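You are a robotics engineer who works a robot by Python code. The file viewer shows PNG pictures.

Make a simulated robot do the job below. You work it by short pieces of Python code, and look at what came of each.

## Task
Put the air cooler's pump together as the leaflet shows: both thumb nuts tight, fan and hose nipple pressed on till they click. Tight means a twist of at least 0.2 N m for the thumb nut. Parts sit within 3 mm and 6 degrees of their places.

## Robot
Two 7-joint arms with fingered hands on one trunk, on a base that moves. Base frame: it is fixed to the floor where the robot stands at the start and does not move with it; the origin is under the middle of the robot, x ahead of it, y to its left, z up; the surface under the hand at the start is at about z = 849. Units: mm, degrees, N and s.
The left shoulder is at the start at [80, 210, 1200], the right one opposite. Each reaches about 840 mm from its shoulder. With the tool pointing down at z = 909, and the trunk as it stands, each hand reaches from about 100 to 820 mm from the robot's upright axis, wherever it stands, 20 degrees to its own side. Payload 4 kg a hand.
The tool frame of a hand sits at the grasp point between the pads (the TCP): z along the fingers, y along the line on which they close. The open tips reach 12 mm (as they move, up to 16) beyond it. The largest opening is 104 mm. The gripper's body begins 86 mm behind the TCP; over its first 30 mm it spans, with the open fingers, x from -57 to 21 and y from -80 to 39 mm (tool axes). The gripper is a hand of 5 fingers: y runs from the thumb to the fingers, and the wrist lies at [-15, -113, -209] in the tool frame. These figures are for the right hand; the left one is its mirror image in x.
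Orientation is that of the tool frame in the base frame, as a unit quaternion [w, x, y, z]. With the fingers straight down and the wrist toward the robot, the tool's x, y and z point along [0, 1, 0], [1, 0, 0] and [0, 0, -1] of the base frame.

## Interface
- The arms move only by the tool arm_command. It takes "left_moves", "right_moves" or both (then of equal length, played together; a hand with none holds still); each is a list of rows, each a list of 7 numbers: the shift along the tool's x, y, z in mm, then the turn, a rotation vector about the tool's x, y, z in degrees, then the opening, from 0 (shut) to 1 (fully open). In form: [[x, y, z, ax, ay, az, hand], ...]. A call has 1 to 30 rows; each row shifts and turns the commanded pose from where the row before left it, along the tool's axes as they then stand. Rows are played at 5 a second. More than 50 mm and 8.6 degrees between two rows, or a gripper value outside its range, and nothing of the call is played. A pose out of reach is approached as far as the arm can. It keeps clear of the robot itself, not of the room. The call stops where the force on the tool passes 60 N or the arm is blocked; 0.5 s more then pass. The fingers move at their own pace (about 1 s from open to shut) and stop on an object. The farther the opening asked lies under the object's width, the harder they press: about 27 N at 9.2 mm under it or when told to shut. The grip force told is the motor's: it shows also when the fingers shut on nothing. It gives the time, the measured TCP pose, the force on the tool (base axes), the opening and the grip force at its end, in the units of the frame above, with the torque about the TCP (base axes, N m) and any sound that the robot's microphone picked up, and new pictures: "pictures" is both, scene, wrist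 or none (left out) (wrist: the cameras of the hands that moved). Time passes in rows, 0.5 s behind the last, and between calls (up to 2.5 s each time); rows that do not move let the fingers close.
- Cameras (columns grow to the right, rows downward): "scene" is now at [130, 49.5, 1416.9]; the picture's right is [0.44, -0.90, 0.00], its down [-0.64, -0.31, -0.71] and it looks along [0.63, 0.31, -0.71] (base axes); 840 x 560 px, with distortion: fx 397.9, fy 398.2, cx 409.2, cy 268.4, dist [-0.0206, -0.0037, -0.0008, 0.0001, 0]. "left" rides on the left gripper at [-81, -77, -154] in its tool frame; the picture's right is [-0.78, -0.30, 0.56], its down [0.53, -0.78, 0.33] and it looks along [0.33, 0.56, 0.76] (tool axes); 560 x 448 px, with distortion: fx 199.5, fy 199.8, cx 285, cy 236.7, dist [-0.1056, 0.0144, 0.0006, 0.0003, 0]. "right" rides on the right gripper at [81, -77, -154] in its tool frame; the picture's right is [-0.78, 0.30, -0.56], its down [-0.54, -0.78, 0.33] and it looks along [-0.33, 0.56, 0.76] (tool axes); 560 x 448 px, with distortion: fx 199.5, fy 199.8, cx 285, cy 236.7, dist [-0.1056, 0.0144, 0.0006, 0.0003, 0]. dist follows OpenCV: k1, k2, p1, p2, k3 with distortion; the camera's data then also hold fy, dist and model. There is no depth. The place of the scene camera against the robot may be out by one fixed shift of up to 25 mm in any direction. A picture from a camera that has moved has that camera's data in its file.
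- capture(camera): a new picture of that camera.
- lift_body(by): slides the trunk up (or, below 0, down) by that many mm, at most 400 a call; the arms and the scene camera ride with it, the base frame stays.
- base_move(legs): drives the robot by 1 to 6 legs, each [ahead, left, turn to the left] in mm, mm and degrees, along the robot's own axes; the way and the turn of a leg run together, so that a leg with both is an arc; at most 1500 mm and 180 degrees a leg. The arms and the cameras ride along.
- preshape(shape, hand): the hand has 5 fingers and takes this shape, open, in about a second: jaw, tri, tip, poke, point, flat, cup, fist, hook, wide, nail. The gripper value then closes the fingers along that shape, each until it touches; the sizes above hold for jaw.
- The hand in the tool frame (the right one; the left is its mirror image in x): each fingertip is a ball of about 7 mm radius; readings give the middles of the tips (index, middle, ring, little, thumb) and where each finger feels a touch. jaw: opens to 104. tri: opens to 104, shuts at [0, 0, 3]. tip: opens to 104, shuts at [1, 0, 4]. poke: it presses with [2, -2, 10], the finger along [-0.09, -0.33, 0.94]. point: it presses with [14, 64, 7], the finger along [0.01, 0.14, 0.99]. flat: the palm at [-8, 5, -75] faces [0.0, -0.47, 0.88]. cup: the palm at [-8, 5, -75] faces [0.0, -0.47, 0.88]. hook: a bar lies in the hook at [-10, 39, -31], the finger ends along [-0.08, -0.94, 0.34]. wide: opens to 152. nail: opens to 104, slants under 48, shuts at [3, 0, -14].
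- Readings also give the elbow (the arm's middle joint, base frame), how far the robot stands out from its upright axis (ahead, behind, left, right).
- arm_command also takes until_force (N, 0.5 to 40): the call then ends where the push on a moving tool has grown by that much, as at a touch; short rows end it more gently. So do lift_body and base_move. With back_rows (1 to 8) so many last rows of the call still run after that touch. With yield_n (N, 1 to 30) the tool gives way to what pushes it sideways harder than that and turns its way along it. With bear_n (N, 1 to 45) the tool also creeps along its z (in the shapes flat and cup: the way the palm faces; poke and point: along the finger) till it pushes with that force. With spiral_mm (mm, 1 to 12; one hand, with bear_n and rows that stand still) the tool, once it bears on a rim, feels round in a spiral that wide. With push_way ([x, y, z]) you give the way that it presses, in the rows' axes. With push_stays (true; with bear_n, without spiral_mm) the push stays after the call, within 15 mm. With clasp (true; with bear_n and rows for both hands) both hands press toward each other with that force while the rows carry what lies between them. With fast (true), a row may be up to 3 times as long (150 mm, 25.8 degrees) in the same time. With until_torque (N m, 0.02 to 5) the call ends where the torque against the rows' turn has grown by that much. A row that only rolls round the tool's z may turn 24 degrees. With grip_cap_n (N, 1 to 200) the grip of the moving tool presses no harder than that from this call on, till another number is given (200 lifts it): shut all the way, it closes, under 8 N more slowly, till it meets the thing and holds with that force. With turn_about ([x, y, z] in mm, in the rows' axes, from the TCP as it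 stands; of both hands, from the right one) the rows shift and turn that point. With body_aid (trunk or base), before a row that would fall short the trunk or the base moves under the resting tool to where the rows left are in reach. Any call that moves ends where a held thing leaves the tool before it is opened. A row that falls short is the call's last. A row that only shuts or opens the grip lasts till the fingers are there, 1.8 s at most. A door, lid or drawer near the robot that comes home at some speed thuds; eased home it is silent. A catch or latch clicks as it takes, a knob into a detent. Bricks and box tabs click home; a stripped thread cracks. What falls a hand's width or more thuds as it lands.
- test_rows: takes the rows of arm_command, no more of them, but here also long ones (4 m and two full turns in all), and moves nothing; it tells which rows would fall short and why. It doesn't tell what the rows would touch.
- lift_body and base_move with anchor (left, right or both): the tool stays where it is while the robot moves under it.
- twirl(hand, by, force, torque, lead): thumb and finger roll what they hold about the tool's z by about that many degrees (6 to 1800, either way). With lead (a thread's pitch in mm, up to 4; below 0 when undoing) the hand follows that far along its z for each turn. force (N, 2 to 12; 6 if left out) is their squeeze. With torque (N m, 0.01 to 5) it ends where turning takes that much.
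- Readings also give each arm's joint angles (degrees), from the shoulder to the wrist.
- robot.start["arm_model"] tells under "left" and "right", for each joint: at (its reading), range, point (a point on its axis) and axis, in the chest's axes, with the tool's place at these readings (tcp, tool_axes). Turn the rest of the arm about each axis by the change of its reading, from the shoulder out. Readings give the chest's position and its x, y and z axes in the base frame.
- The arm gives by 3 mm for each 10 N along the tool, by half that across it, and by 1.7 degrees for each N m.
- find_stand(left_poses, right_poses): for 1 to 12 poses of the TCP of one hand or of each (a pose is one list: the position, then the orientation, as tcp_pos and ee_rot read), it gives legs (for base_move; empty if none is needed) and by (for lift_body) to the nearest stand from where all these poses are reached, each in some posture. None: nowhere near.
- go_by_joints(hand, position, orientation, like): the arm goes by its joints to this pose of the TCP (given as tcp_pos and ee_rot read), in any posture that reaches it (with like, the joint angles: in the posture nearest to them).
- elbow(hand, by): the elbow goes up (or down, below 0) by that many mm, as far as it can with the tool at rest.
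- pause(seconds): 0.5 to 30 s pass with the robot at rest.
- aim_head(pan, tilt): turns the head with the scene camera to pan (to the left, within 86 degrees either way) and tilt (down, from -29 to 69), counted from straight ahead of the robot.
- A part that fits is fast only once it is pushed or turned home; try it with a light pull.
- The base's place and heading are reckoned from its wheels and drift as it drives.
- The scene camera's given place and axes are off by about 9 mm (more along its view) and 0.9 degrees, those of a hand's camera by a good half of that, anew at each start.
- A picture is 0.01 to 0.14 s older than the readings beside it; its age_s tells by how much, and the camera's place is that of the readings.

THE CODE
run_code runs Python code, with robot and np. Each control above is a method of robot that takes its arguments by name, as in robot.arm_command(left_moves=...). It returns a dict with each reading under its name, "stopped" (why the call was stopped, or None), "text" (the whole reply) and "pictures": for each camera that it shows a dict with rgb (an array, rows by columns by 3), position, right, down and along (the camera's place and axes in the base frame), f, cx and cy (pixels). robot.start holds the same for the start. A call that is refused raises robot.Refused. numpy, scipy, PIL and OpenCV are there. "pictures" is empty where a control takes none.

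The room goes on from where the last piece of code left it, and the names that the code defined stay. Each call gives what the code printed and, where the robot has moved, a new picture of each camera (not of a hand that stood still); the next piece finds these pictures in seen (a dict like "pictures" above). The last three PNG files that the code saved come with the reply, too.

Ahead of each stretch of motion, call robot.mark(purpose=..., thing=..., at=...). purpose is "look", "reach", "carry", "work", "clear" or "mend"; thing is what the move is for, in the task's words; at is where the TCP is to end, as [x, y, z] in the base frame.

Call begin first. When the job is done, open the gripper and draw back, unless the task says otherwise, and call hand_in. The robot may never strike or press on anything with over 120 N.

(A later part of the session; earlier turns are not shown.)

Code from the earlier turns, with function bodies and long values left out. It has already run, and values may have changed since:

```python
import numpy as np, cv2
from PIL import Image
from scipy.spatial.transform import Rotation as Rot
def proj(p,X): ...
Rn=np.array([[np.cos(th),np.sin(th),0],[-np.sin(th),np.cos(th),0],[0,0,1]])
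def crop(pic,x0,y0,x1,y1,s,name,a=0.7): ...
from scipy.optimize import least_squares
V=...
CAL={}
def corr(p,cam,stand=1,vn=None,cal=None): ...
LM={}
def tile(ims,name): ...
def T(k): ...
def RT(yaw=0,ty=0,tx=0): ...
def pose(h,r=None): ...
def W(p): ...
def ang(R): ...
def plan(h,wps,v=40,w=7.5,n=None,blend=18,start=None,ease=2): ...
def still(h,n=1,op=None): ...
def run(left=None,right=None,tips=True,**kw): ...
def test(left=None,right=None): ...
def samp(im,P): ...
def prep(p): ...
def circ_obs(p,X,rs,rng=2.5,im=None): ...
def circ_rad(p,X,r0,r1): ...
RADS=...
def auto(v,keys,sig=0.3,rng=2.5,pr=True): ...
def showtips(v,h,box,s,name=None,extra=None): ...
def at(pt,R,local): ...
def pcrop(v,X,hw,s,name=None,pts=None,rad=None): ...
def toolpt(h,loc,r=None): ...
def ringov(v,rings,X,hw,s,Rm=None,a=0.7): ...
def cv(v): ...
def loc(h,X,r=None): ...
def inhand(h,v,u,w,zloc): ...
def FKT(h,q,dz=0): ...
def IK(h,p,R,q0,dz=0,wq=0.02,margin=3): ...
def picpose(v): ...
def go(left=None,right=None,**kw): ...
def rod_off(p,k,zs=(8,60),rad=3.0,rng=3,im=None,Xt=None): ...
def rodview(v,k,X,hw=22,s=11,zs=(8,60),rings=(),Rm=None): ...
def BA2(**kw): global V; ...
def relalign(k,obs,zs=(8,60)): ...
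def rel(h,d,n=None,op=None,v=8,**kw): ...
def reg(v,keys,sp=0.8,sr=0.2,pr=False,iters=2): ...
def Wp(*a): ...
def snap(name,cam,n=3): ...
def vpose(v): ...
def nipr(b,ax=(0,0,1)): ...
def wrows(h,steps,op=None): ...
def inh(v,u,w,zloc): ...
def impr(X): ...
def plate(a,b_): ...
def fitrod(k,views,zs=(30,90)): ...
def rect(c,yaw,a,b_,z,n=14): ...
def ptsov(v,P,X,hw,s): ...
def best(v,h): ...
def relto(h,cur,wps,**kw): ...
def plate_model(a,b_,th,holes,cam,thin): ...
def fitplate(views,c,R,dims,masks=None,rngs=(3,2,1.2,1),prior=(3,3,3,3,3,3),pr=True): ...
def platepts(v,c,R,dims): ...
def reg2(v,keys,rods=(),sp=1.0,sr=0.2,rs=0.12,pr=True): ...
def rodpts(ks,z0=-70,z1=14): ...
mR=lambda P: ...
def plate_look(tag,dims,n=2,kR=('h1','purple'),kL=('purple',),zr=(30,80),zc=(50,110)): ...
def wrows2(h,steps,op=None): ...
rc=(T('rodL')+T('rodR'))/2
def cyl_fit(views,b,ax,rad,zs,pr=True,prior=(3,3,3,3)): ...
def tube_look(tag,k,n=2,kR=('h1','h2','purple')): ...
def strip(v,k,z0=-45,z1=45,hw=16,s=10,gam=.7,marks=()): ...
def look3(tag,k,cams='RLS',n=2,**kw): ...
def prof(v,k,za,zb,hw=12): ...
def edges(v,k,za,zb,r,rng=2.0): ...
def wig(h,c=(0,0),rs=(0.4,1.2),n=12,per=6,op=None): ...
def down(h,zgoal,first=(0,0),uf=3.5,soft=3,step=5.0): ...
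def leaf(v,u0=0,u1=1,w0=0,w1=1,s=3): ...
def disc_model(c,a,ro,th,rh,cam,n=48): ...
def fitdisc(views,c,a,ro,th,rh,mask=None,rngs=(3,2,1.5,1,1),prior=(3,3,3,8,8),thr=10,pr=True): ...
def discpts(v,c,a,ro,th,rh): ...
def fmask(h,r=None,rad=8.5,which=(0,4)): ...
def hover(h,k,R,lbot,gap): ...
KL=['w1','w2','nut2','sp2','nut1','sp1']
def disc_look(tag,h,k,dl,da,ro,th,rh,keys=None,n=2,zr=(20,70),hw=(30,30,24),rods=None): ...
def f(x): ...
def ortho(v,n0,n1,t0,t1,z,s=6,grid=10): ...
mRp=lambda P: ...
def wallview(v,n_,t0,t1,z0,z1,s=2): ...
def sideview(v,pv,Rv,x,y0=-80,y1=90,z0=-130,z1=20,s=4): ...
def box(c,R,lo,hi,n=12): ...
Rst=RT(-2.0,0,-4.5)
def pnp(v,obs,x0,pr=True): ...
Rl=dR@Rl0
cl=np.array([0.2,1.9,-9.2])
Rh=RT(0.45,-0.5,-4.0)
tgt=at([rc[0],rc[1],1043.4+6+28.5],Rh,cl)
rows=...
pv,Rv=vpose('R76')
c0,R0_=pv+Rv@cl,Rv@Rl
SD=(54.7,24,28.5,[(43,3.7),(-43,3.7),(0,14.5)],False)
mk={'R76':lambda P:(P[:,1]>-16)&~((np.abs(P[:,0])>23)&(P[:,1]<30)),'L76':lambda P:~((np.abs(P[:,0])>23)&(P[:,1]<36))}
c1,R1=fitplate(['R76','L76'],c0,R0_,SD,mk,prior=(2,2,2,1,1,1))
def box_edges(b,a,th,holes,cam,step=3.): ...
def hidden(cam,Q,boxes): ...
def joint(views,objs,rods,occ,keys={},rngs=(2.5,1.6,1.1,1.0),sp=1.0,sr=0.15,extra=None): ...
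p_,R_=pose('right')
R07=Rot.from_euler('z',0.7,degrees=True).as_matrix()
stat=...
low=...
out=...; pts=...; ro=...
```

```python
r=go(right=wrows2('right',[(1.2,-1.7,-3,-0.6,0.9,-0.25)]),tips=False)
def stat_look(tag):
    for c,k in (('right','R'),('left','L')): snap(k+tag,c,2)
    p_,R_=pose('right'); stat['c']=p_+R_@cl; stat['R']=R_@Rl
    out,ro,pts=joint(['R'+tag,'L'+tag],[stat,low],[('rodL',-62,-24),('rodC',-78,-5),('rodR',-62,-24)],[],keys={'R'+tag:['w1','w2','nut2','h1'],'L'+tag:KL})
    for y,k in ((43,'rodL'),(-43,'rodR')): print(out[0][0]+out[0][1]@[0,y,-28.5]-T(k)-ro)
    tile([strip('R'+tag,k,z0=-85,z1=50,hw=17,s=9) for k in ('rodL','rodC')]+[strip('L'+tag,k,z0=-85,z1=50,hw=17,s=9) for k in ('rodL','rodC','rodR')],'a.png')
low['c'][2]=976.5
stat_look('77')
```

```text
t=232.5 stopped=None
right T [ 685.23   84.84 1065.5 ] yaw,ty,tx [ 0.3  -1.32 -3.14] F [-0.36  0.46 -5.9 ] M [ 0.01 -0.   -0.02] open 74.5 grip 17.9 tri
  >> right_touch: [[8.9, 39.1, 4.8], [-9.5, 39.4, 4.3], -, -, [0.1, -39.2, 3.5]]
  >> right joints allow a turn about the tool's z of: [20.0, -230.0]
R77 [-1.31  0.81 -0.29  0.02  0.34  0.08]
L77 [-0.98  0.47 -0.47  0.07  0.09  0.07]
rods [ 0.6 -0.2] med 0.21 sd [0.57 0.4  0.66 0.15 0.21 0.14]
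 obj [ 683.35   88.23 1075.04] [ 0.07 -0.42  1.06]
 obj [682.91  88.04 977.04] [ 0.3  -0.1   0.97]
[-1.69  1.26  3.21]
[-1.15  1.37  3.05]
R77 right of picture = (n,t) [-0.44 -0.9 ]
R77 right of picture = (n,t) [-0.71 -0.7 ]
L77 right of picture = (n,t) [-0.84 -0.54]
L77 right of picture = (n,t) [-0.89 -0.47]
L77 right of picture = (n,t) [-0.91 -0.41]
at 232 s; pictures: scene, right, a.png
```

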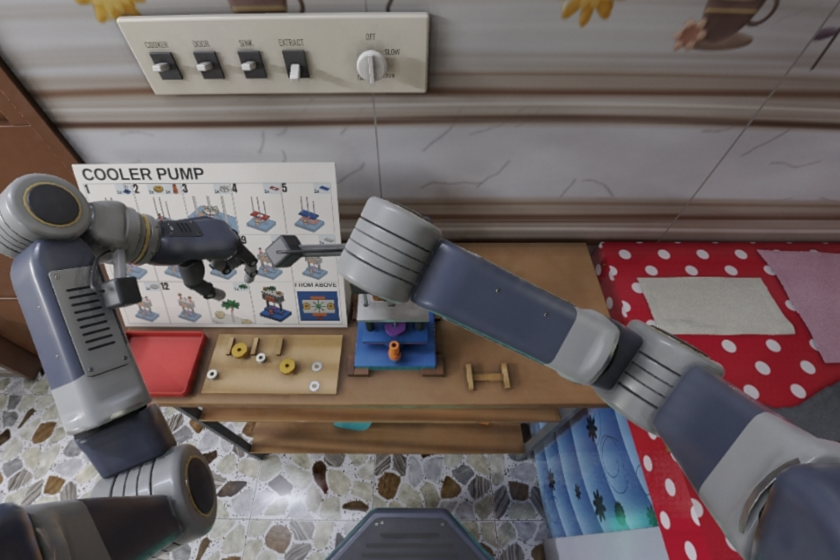

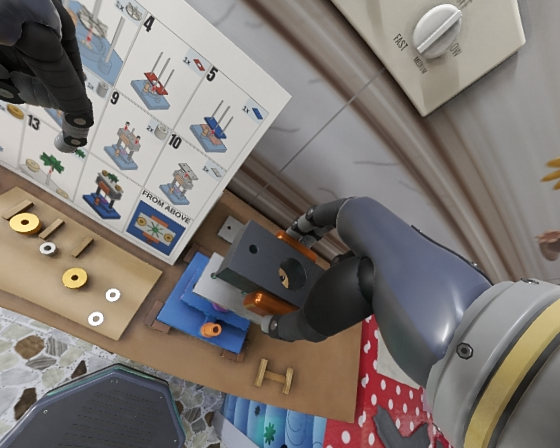

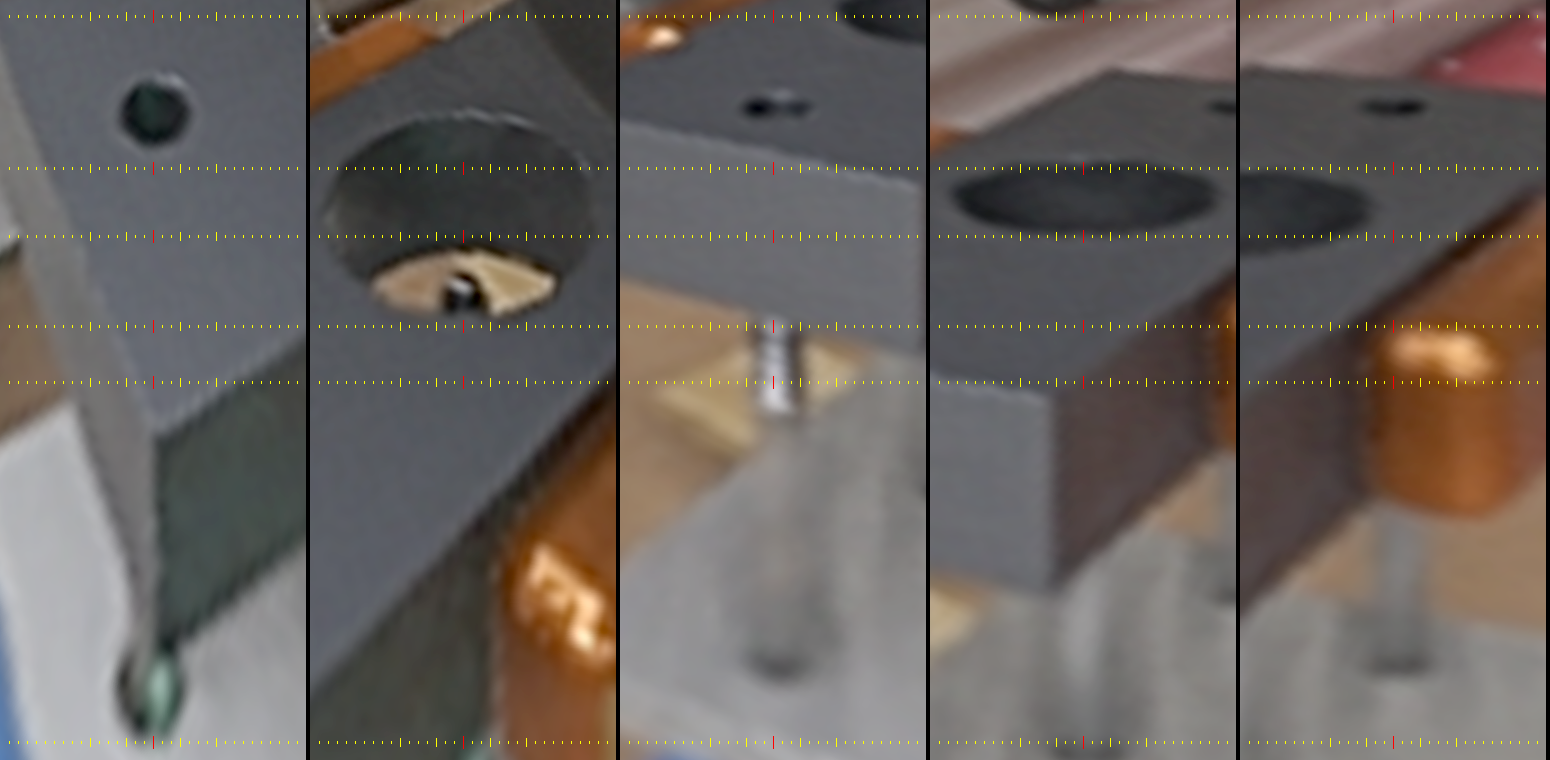

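```python
r=down('right',992,(-0.2,0.0),uf=4)
```

```text
t=236.5 stopped=stopped in row 17 (right hand): the force on the tool changed by as much as was asked; the commanded pose now lies on the row's line, as far along as the tool got
right T [683.25  86.11 999.  ] yaw,ty,tx [ 0.46 -1.48 -3.11] F [ 1.88 -1.55 -5.8 ] M [-0.06  0.02  0.03] open 74.0 grip 18.0 tri
  >> right_touch: [[10.0, 39.0, 4.9], [-9.0, 39.7, 4.3], -, -, [-0.4, -39.3, 4.2]]
  >> right joints allow a turn about the tool's z of: [50.0, -220.0]
  >> stopped in row 17 (right hand): the force on the tool changed by as much as was asked; the commanded pose now lies on the row's line, as far along as the tool got
at 236 s; pictures: scene, right
```

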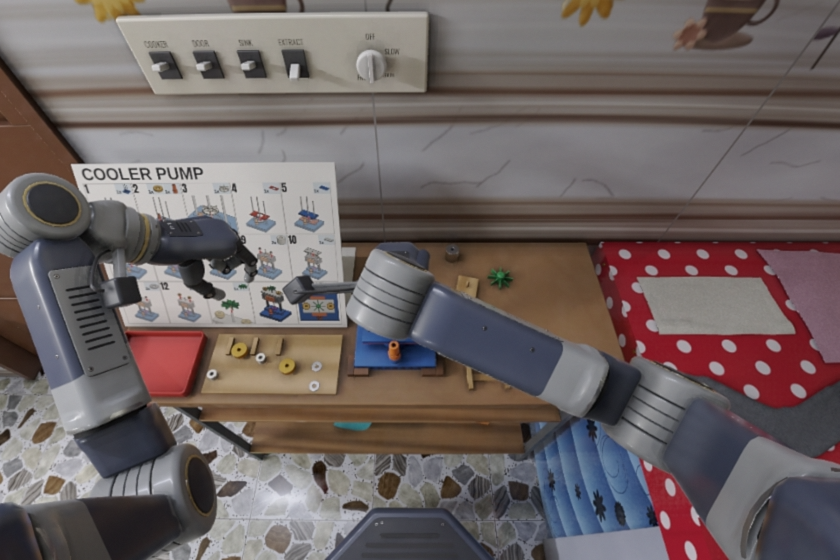

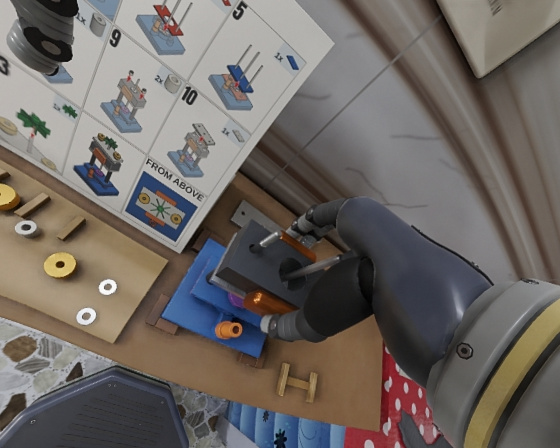

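```python
snap('L78','left',1); Image.fromarray(crop(V['L78'][0],270,40,430,200,5,None)).save('a.png')
robot.mark(purpose='clear',thing='stator',at=W([684,86,1085]))
r=go(right=wrows('right',[(0.3,-0.3,0.3),(0,0,0)],88),tips=False)
Rro=RT(86,-20); gr=at([870.4,-24.6,873.5],Rro,[-0.5,0,3.5]); print(gr)
robot.mark(purpose='reach',thing='rotor',at=W(gr))
p,R=pose('right')
rows=plan('right',[([684,86,1055],R,88),([686,80,1092],RT(3,-1,-3),84),([760,0,1075],RT(45,-8),60),([845,-25,960],Rro,42),([gr[0]-5,gr[1],915],Rro,42),([gr[0]-2,gr[1],901],Rro,42)],v=40,w=8,blend=14)
print(len(rows)); test(right=rows)
```

```text
t=238.0 stopped=None
right T [ 683.49   87.62 1002.8 ] yaw,ty,tx [ 0.46 -1.51 -3.27] F [-0.07  1.52  3.4 ] M [-0.23 -0.02 -0.02] open 88.9 grip 0.1 tri
  >> right_touch: [-, -, -, [-44.1, 3.9, -39.6], -]
  >> right joints allow a turn about the tool's z of: [50.0, -220.0]
[868.74 -24.48 876.62]
17
17 rows: every row is in reach
right fingertips at the last pose, as now bent (base frame): [[800.0, 325.0, 891.0], [816.0, 330.0, 897.0], [828.0, 272.0, 958.0], [837.0, 273.0, 966.0], [837.0, 229.0, 894.0]]
at 238 s; pictures: scene, right, a.png
```

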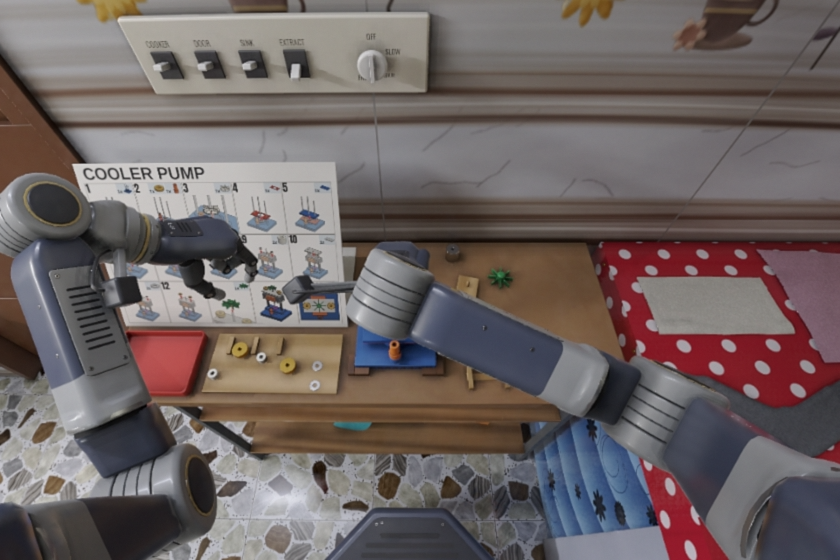

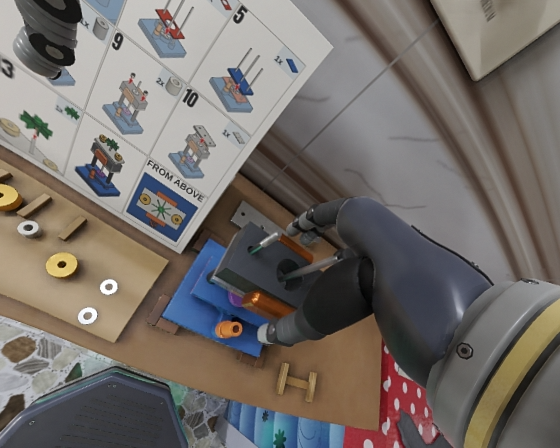

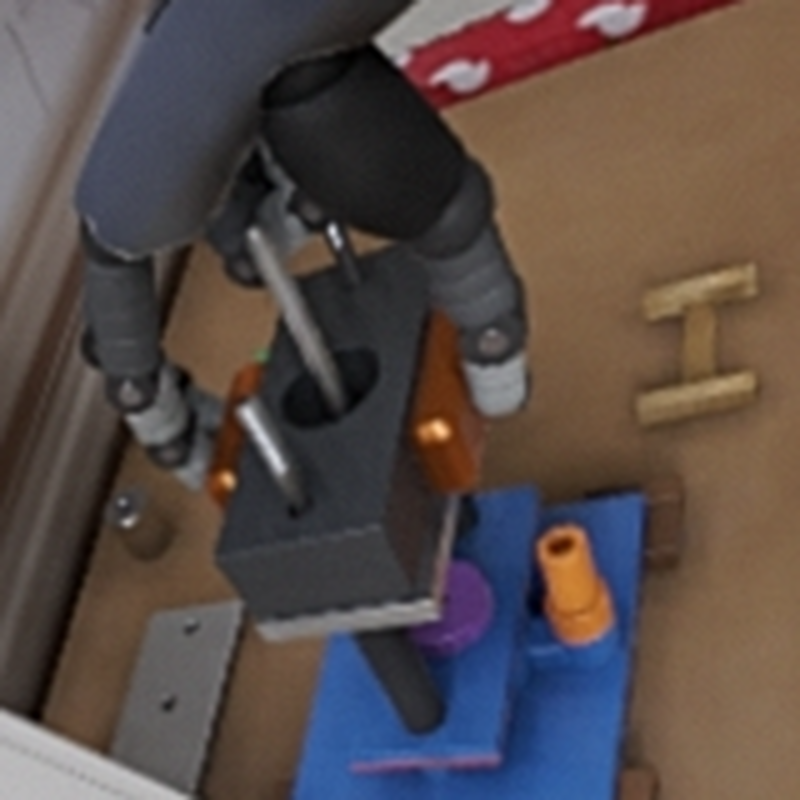

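```python
r=go(right=rows)
snap('R79','right',2); snap('S79','scene',2); snap('L79','left',2)
reg('R79',['rotor','h3','h2','h1']); pv,Rv=vpose('R79'); print(pv,ang(Rv))
tile([ringov('R79',[(LM['rotor'],13.5),(LM['rotor']-[0,0,31],13.5)],LM['rotor'],50,8),crop(V['L79'][0],270,40,430,200,5,None)],'a.png')
```

```text
t=241.8 stopped=None
right T [865.78 -26.57 896.7 ] yaw,ty,tx [ 85.62 -19.6   -0.49] F [-0.91  0.13  0.  ] M [ 0.03 -0.04 -0.01] open 41.9 grip 0.1 tri
  tips [[8.1, 27.6, 3.9], [-8.8, 28.0, 3.6], [-25.2, -7.1, -55.1], [-36.3, -7.8, -61.9], [0.1, -29.4, 3.2]] q [16.0, 53.2, -60.1, 35.9, 84.0, -50.4, -94.8] elb [ 517.7  -231.04 1161.8 ]
  >> right joints allow a turn about the tool's z of: [170.0, -20.0]
R79 reg [-0.9   1.98 -0.01  0.22  0.12  0.18] med 0.09 []
[866.47 -24.24 896.4 ] [ 85.84 -19.72  -0.55]
crop 227 229 8
at 242 s; pictures: scene, right, a.png
```

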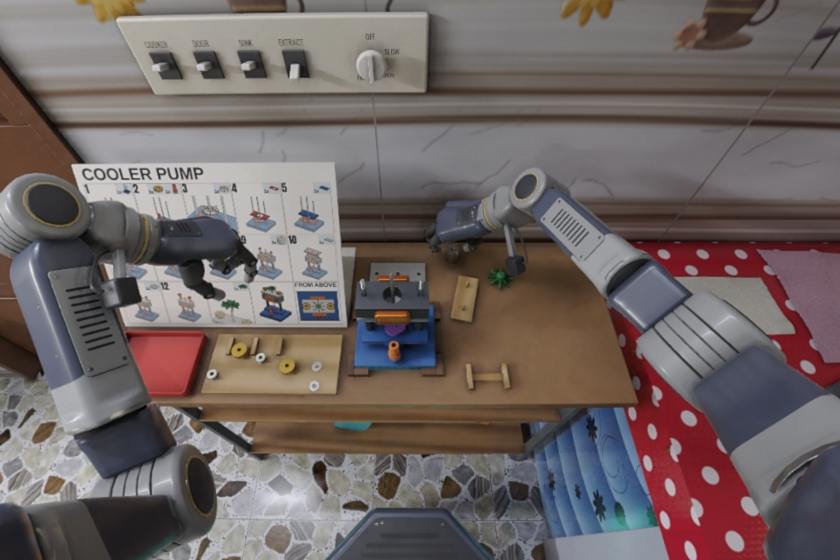

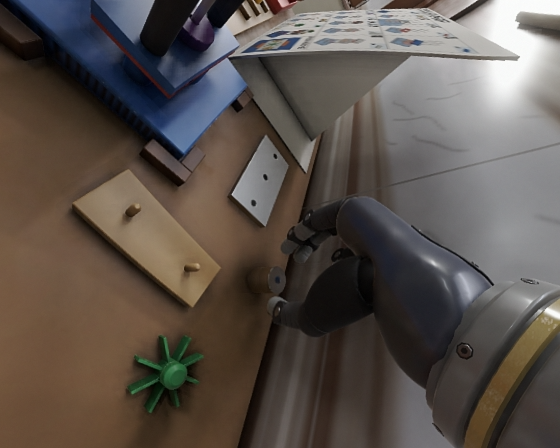

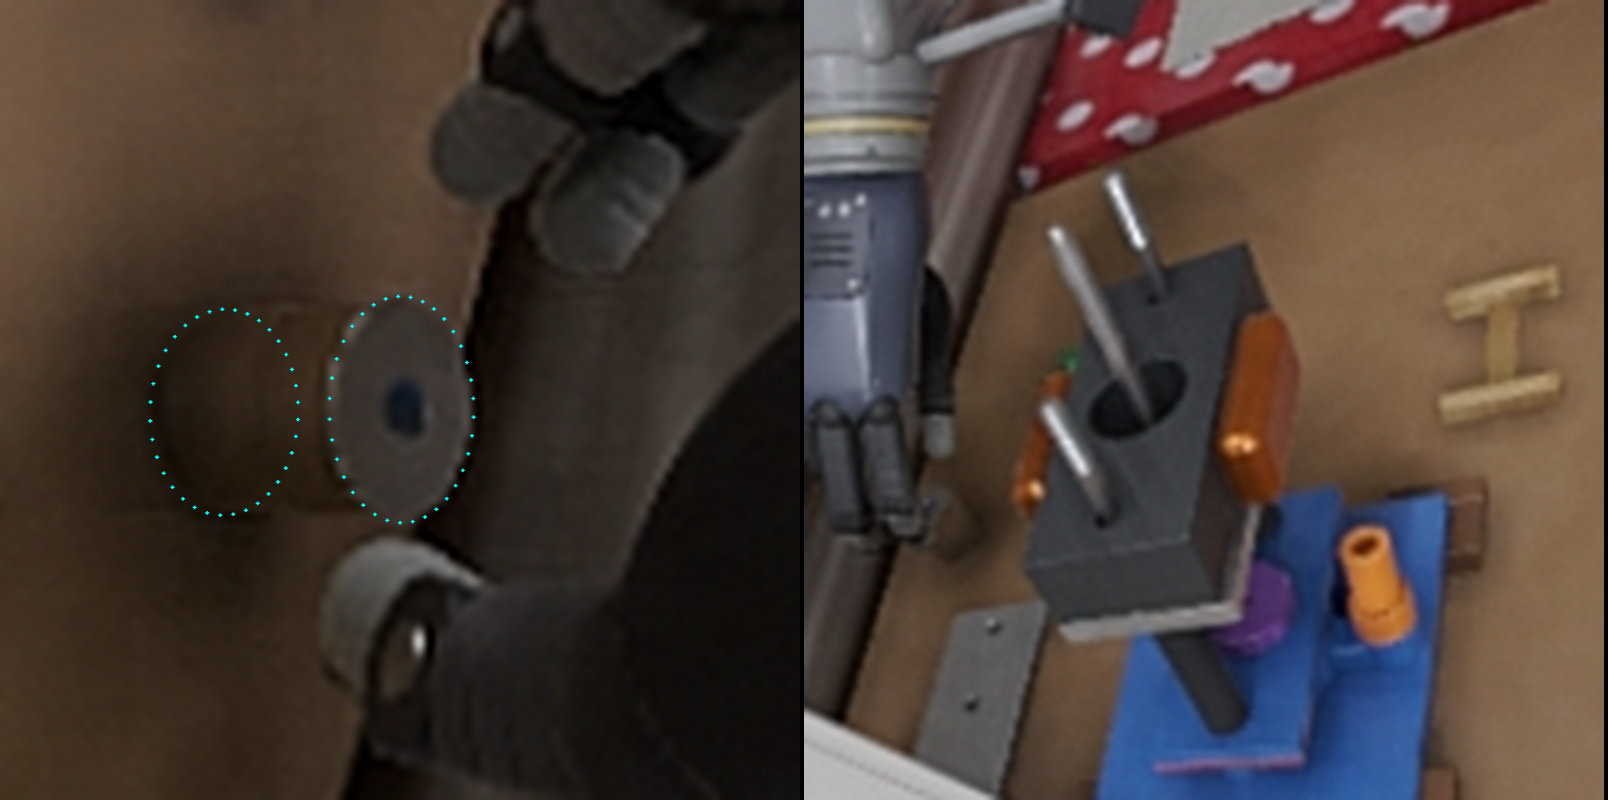

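```python
cur=best('R79','right'); d=gr-cur; print(d)
r=go(right=wrows('right',[(d[0]*.6,d[1]*.6,d[2]*.25),(d[0]*.4,d[1]*.4,d[2]*.25),(0,0,d[2]*.25),(0,0,d[2]*.25)]),until_force=3,tips=False)
assert not r['stopped']
r=run(right=still('right',1,0),grip_cap_n=9)
robot.mark(purpose='carry',thing='rotor onto the shaft',at=W([684.3,87,1090]))
r=go(right=wrows('right',[(0,0,5),(-2,0,10),(-6,0,14)]))
snap('R80','right',3); snap('L80','left',2); snap('S80','scene',2)
Image.fromarray(np.clip(255*(crop(V['R80'][0],230,220,350,340,7,None)/255.)**.6,0,255).astype(np.uint8)).save('a.png')
```

```text
[  2.51   0.57 -19.89]
t=243.1 stopped=None
right T [869.02 -26.18 875.4 ] yaw,ty,tx [ 85.61 -19.83  -0.46] F [-0.37 -0.71 -1.1 ] M [-0.01  0.   -0.01] open 41.9 grip 0.1 tri
  >> right joints allow a turn about the tool's z of: [160.0, -20.0]
t=244.8 stopped=None
right T [868.64 -26.35 875.3 ] yaw,ty,tx [ 85.5  -19.83  -0.48] F [-0.29  0.64 -0.3 ] M [0.02 0.   0.03] open 22.1 grip 9.3 tri
  tips [[9.5, 15.6, 2.7], [-9.0, 17.9, 2.2], [-25.4, -7.3, -60.1], [-35.8, -8.4, -66.2], [-0.1, -17.9, 2.0]] q [12.7, 53.0, -57.6, 29.3, 86.4, -48.9, -100.4] elb [ 519.54 -217.53 1161.5 ]
  >> left_mean force: [-0.09, 0.0, -0.01]
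  >> right_mean force: [0.01, -0.04, -0.09]
  >> right_touch: [[6.2, 12.2, 3.8], [-7.1, 13.1, 3.0], -, -, [-1.9, -12.4, 2.5]]
  >> right joints allow a turn about the tool's z of: [160.0, -20.0]
t=246.6 stopped=None
right T [861.92 -26.62 907.5 ] yaw,ty,tx [ 85.61 -19.83  -0.46] F [ 1.02 -0.7  -1.4 ] M [-0.01 -0.03 -0.02] open 21.7 grip 9.3 tri
  tips [[9.5, 15.6, 2.7], [-7.3, 17.6, 3.6], [-25.3, -3.9, -65.8], [-37.2, -5.2, -69.7], [-0.1, -17.9, 2.0]] q [18.0, 52.5, -60.4, 40.3, 81.3, -51.4, -91.4] elb [ 512.1  -236.63 1156.4 ]
  >> right_touch: [[5.6, 12.0, 4.4], [-6.1, 13.2, 3.5], -, -, [-2.6, -12.8, 3.2]]
  >> right joints allow a turn about the tool's z of: [180.0, -30.0]
at 247 s; pictures: scene, right, a.png
```

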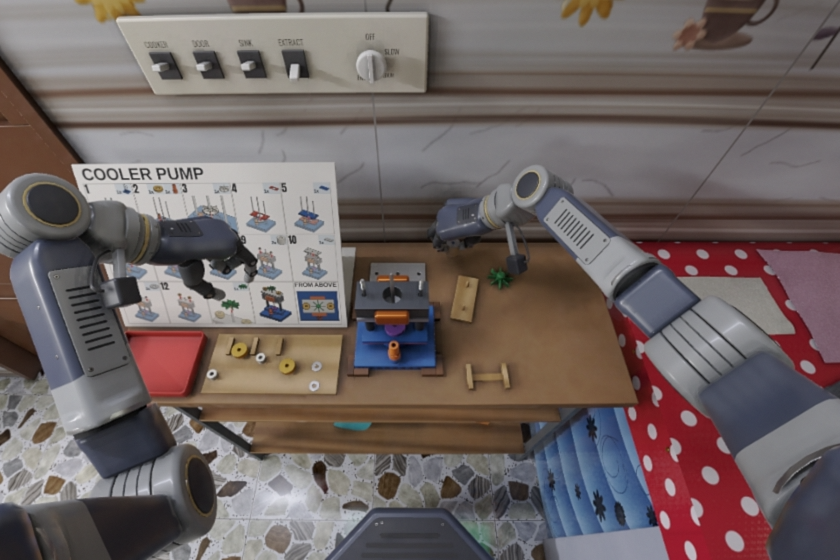

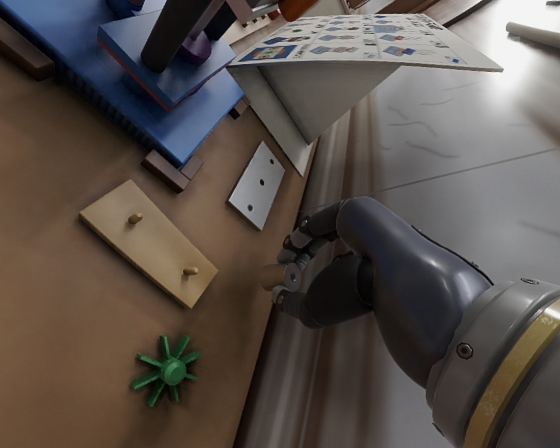

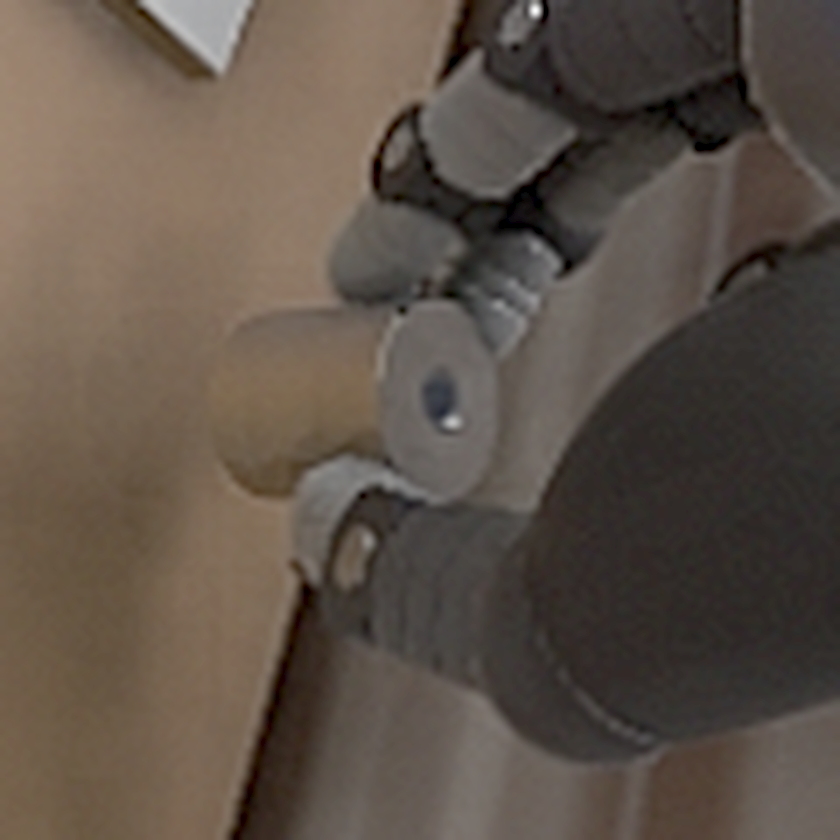

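```python
reg('R80',['h3','h2','h1']); pv,Rv=vpose('R80'); print(pv,ang(Rv))
l0=RT(85.6,-19.83,-.46).T@(T('rotor')-np.array([868.9,-24.6,875.3])); print(l0)
m=fmask('right',which=(0,1,4))
c,a=fitdisc(['R80'],pv+Rv@l0,[0,0,1],13.5,31,3.5,m,prior=(1.5,1.5,1.5,3,3),thr=6)
dl,da=Rv.T@(c-pv),Rv.T@a; print(dl,da)
Rr2=RT(45,-20); tgt=at(T('rodC')+[0,0,7],Rr2,dl-31*da); print(tgt,Rr2@da)
tile([ptsov('R80',discpts('R80',c,a,13.5,31,3.5),Wp(*c)-[0,0,15],32,13)],'a.png')
rows=plan('right',[([835,-22,990],RT(80,-20)),([750,15,1112],RT(55,-20)),([tgt[0]+4,tgt[1]-5,1114],Rr2),(tgt+[0,0,6],Rr2),(tgt,Rr2)],v=36,w=8,blend=14)
test(right=rows)
```

```text
R80 reg [-0.54  0.69  0.32  0.13  0.05  0.15] med 0.05 []
[861.57 -24.72 906.84] [ 85.82 -19.84  -0.49]
[-3.73  0.2  -5.84]
disc top [867.97 -21.13 908.  ] lean n,t [-1.47 -0.28] [52] med 0.18
[-6.14  4.06  1.02] [-0.32  0.   -0.95]
[ 676.54   89.26 1095.88] [-0.02  0.02  1.  ]
R80 crop 248 244 13
12 rows: every row is in reach
right fingertips at the last pose, as now bent (base frame): [[601.0, 338.0, 1088.0], [616.0, 333.0, 1094.0], [600.0, 316.0, 1165.0], [608.0, 311.0, 1173.0], [594.0, 303.0, 1091.0]]
at 247 s; pictures: scene, a.png
```

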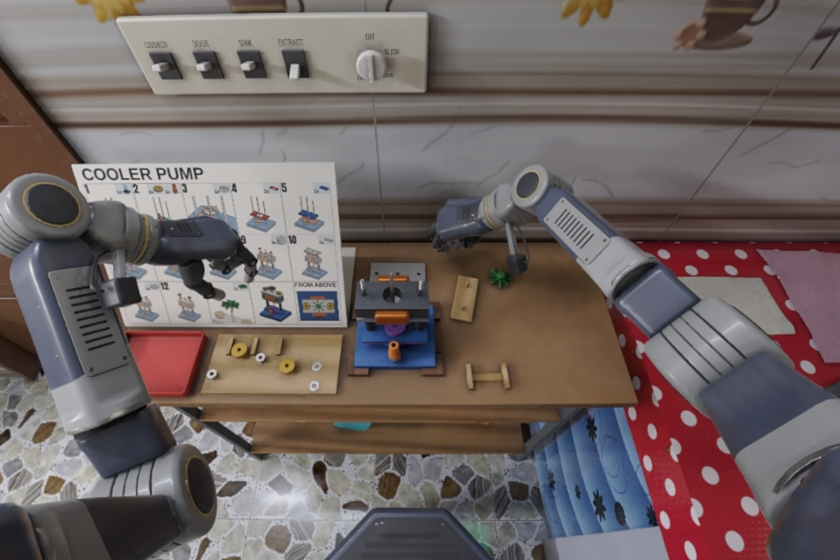

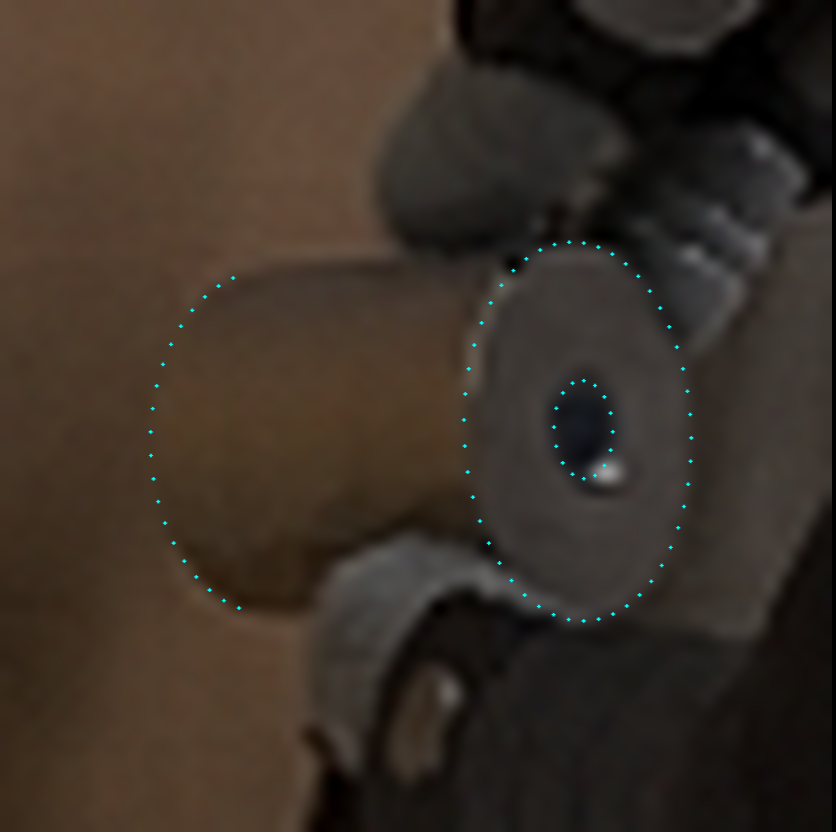

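```python
dl=np.array([-1.8,0,-6.7]); Rr2=RT(45,-19); tgt=at(T('rodC')+[0,0,6],Rr2,dl-29.5*da); print(tgt,Rr2@da)
rows=plan('right',[([835,-22,990],RT(80,-20)),([750,15,1110],RT(55,-19)),([tgt[0]+4,tgt[1]-5,1110],Rr2),(tgt+[0,0,6],Rr2),(tgt,Rr2)],v=36,w=8,blend=14)
r=go(right=rows)
look3('81','rodC',z0=-50,z1=55,hw=20,s=12)
```

```text
[ 684.46   87.07 1087.61] [-0.01  0.01  1.  ]
t=249.3 stopped=None
right T [ 683.73   87.42 1084.9 ] yaw,ty,tx [ 45.19 -18.97   0.03] F [-0.01 -0.32 -1.5 ] M [0.02 0.02 0.01] open 20.7 grip 9.1 tri
  tips [[9.3, 15.9, 4.5], [-9.1, 17.4, 4.3], [-25.3, -3.9, -65.8], [-37.2, -5.2, -69.7], [1.3, -18.1, 2.8]] q [14.5, 53.5, -73.6, 105.2, 22.8, -87.1, 21.1] elb [ 522.68 -226.28 1167.  ]
  >> right_touch: [[6.5, 12.5, 5.1], [-7.9, 13.1, 2.9], -, -, [-0.7, -12.3, 2.8]]
  >> right joints allow a turn about the tool's z of: [190.0, -190.0]
R81 right of picture = (n,t) [-0.24 -0.97]
L81 right of picture = (n,t) [-0.89 -0.46]
S81 right of picture = (n,t) [ 0.09 -1.  ]
at 249 s; pictures: scene, right, a.png
```

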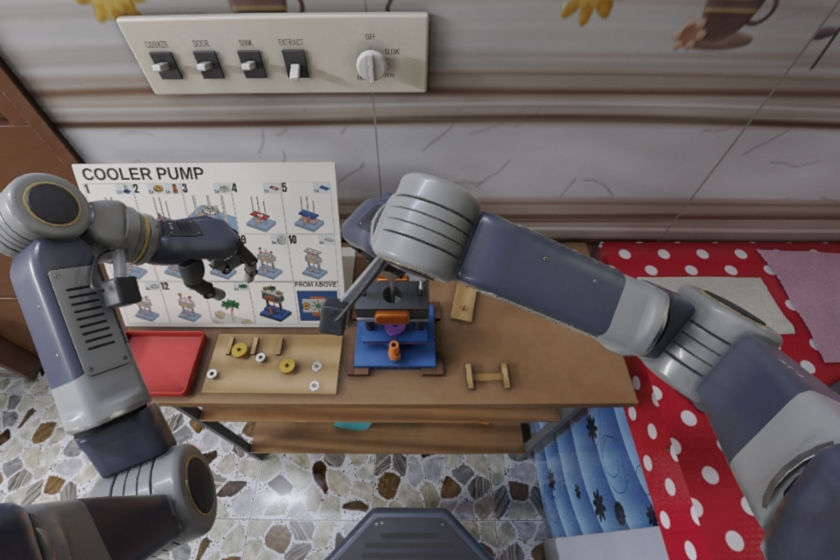

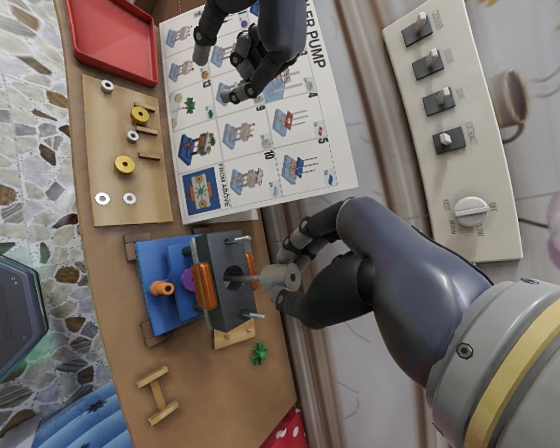

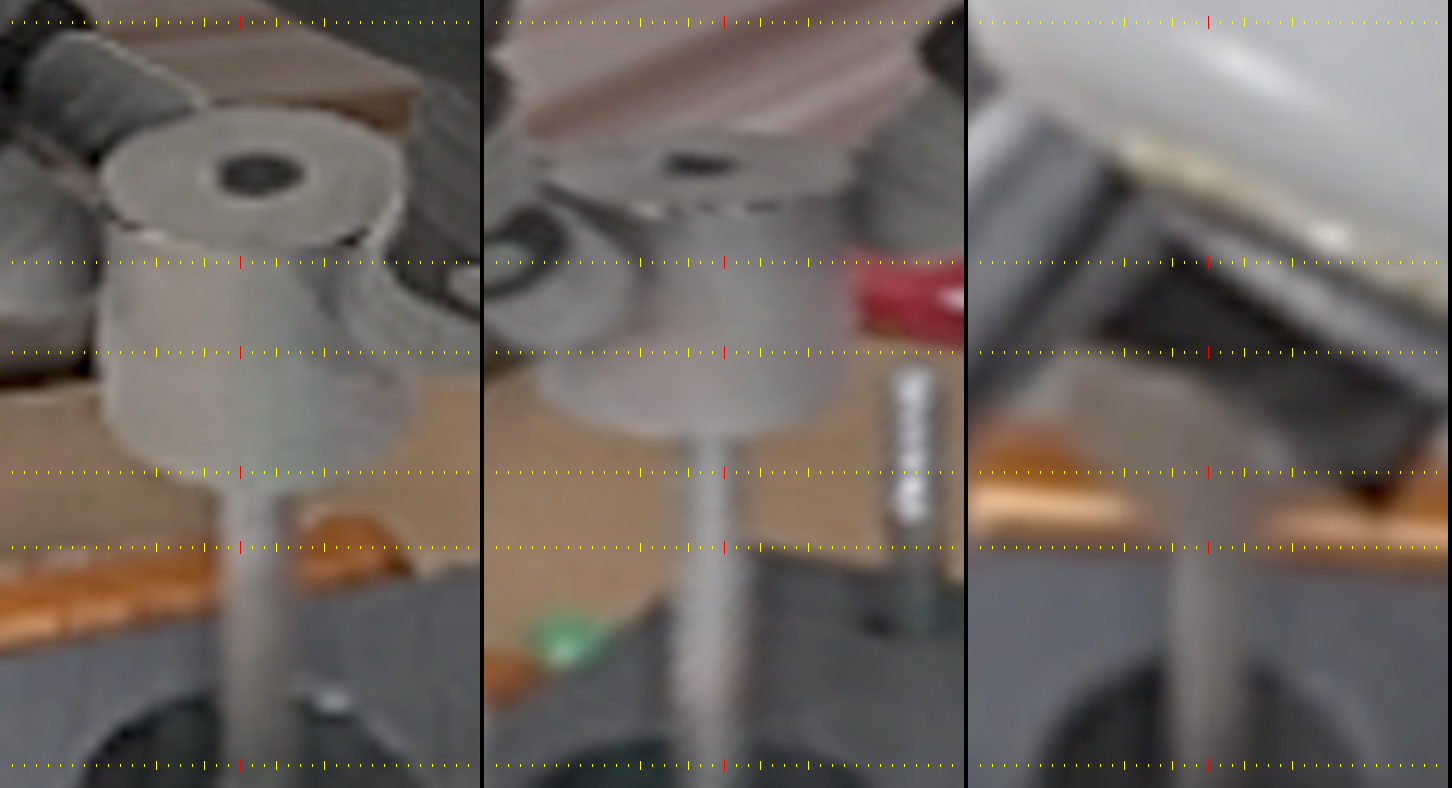

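```python
r=go(right=wrows2('right',[(-1.8,0.65,0,0.7,1.5,0)]),tips=False)
look3('82','rodC',cams='RL',z0=-50,z1=50,hw=20,s=16)
```

```text
t=250.4 stopped=None
right T [ 681.33   87.57 1084.9 ] yaw,ty,tx [ 45.26 -17.79   0.64] F [ 0.51  0.24 -1.3 ] M [-0.02 -0.02  0.01] open 20.8 grip 9.0 tri
  >> right_touch: [[5.8, 11.8, 4.8], [-7.7, 12.4, 3.1], -, -, [-1.7, -13.2, 3.0]]
  >> right joints allow a turn about the tool's z of: [190.0, -190.0]
R82 right of picture = (n,t) [-0.26 -0.97]
L82 right of picture = (n,t) [-0.89 -0.46]
at 250 s; pictures: scene, a.png
```

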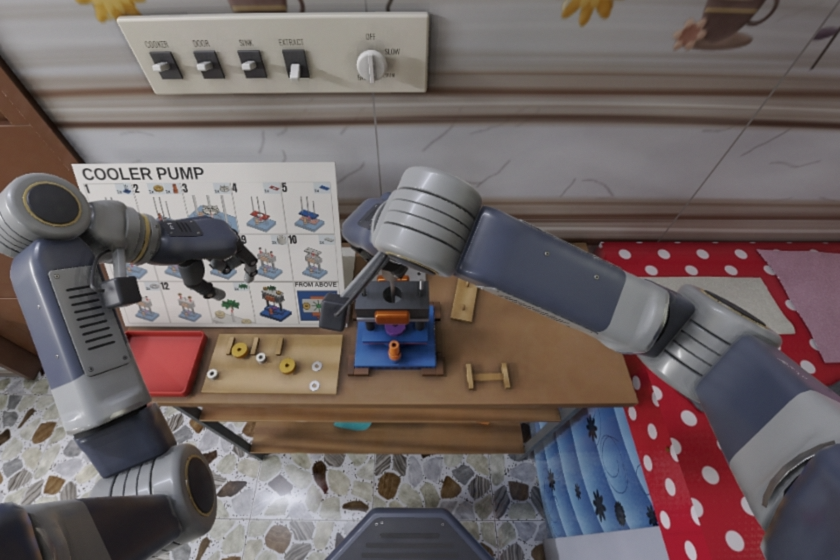

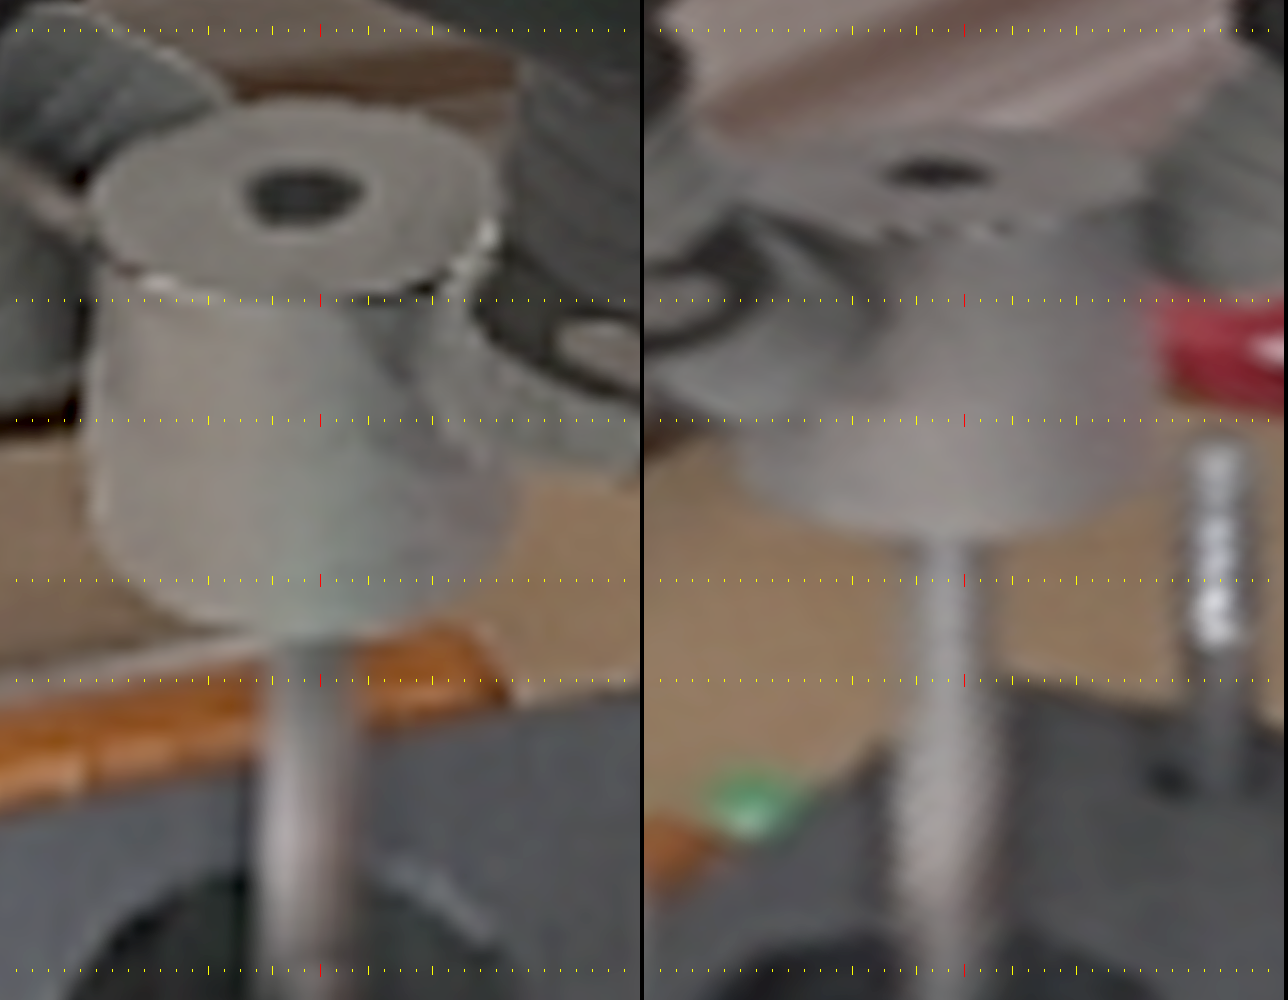

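```python
r=down('right',1022,(0.0,-0.4),uf=3.5)
```

```text
t=254.1 stopped=stopped in row 15 (right hand): the force on the tool changed by as much as was asked; the commanded pose now lies on the row's line, as far along as the tool got
right T [ 679.64   88.73 1026.1 ] yaw,ty,tx [ 45.26 -17.68   0.67] F [-1.31 -1.22 -0.6 ] M [ 0.02 -0.02  0.02] open 13.2 grip 9.0 tri
  >> right_touch: [-, -, -, -, [-3.7, -0.8, 1.9]]
  >> right joints allow a turn about the tool's z of: [180.0, -190.0]
  >> stopped in row 15 (right hand): the force on the tool changed by as much as was asked; the commanded pose now lies on the row's line, as far along as the tool got
at 254 s; pictures: scene, right
```

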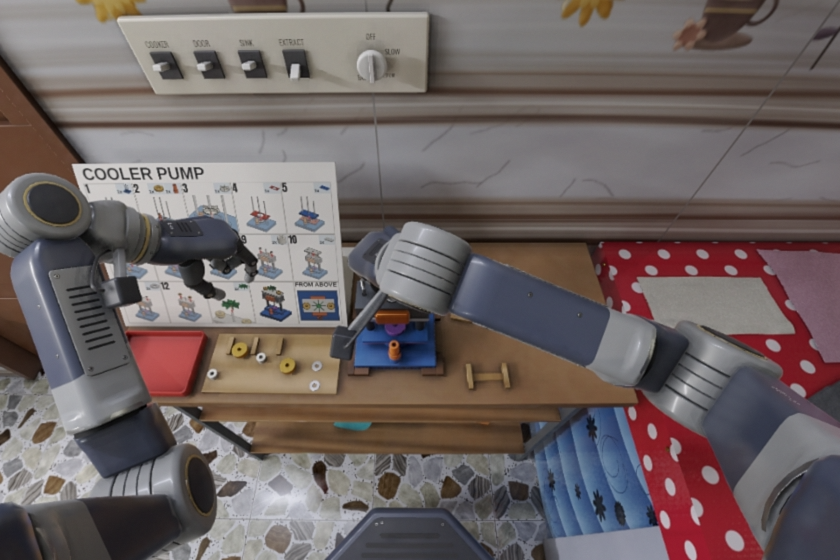

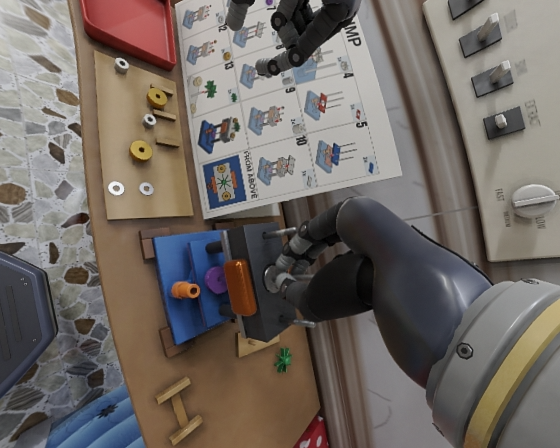

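```python
robot.mark(purpose='clear',thing='rotor',at=W([681,88,1085]))
r=go(right=wrows('right',[(0,0,3)],30))
for c,k in (('right','R'),('left','L')): snap(k+'83',c,2)
tile([crop(V['L83'][0],270,30,430,190,5,None),crop(V['R83'][0],180,200,340,360,5,None)],'a.png')
```

```text
t=254.8 stopped=None
right T [ 680.35   88.36 1029.3 ] yaw,ty,tx [ 45.28 -17.77   0.53] F [ 0.85  0.   -0.8 ] M [-0.02  0.01 -0.02] open 26.7 grip 0.1 tri
  tips [[9.1, 21.5, 3.6], [-8.5, 20.8, 3.6], [-24.9, -6.7, -58.2], [-36.3, -7.7, -63.1], [-0.2, -20.8, 3.2]] q [17.7, 47.0, -79.4, 101.5, 17.8, -79.3, 21.2] elb [ 501.03 -234.54 1140.4 ]
  >> right joints allow a turn about the tool's z of: [190.0, -190.0]
at 255 s; pictures: scene, right, a.png
```

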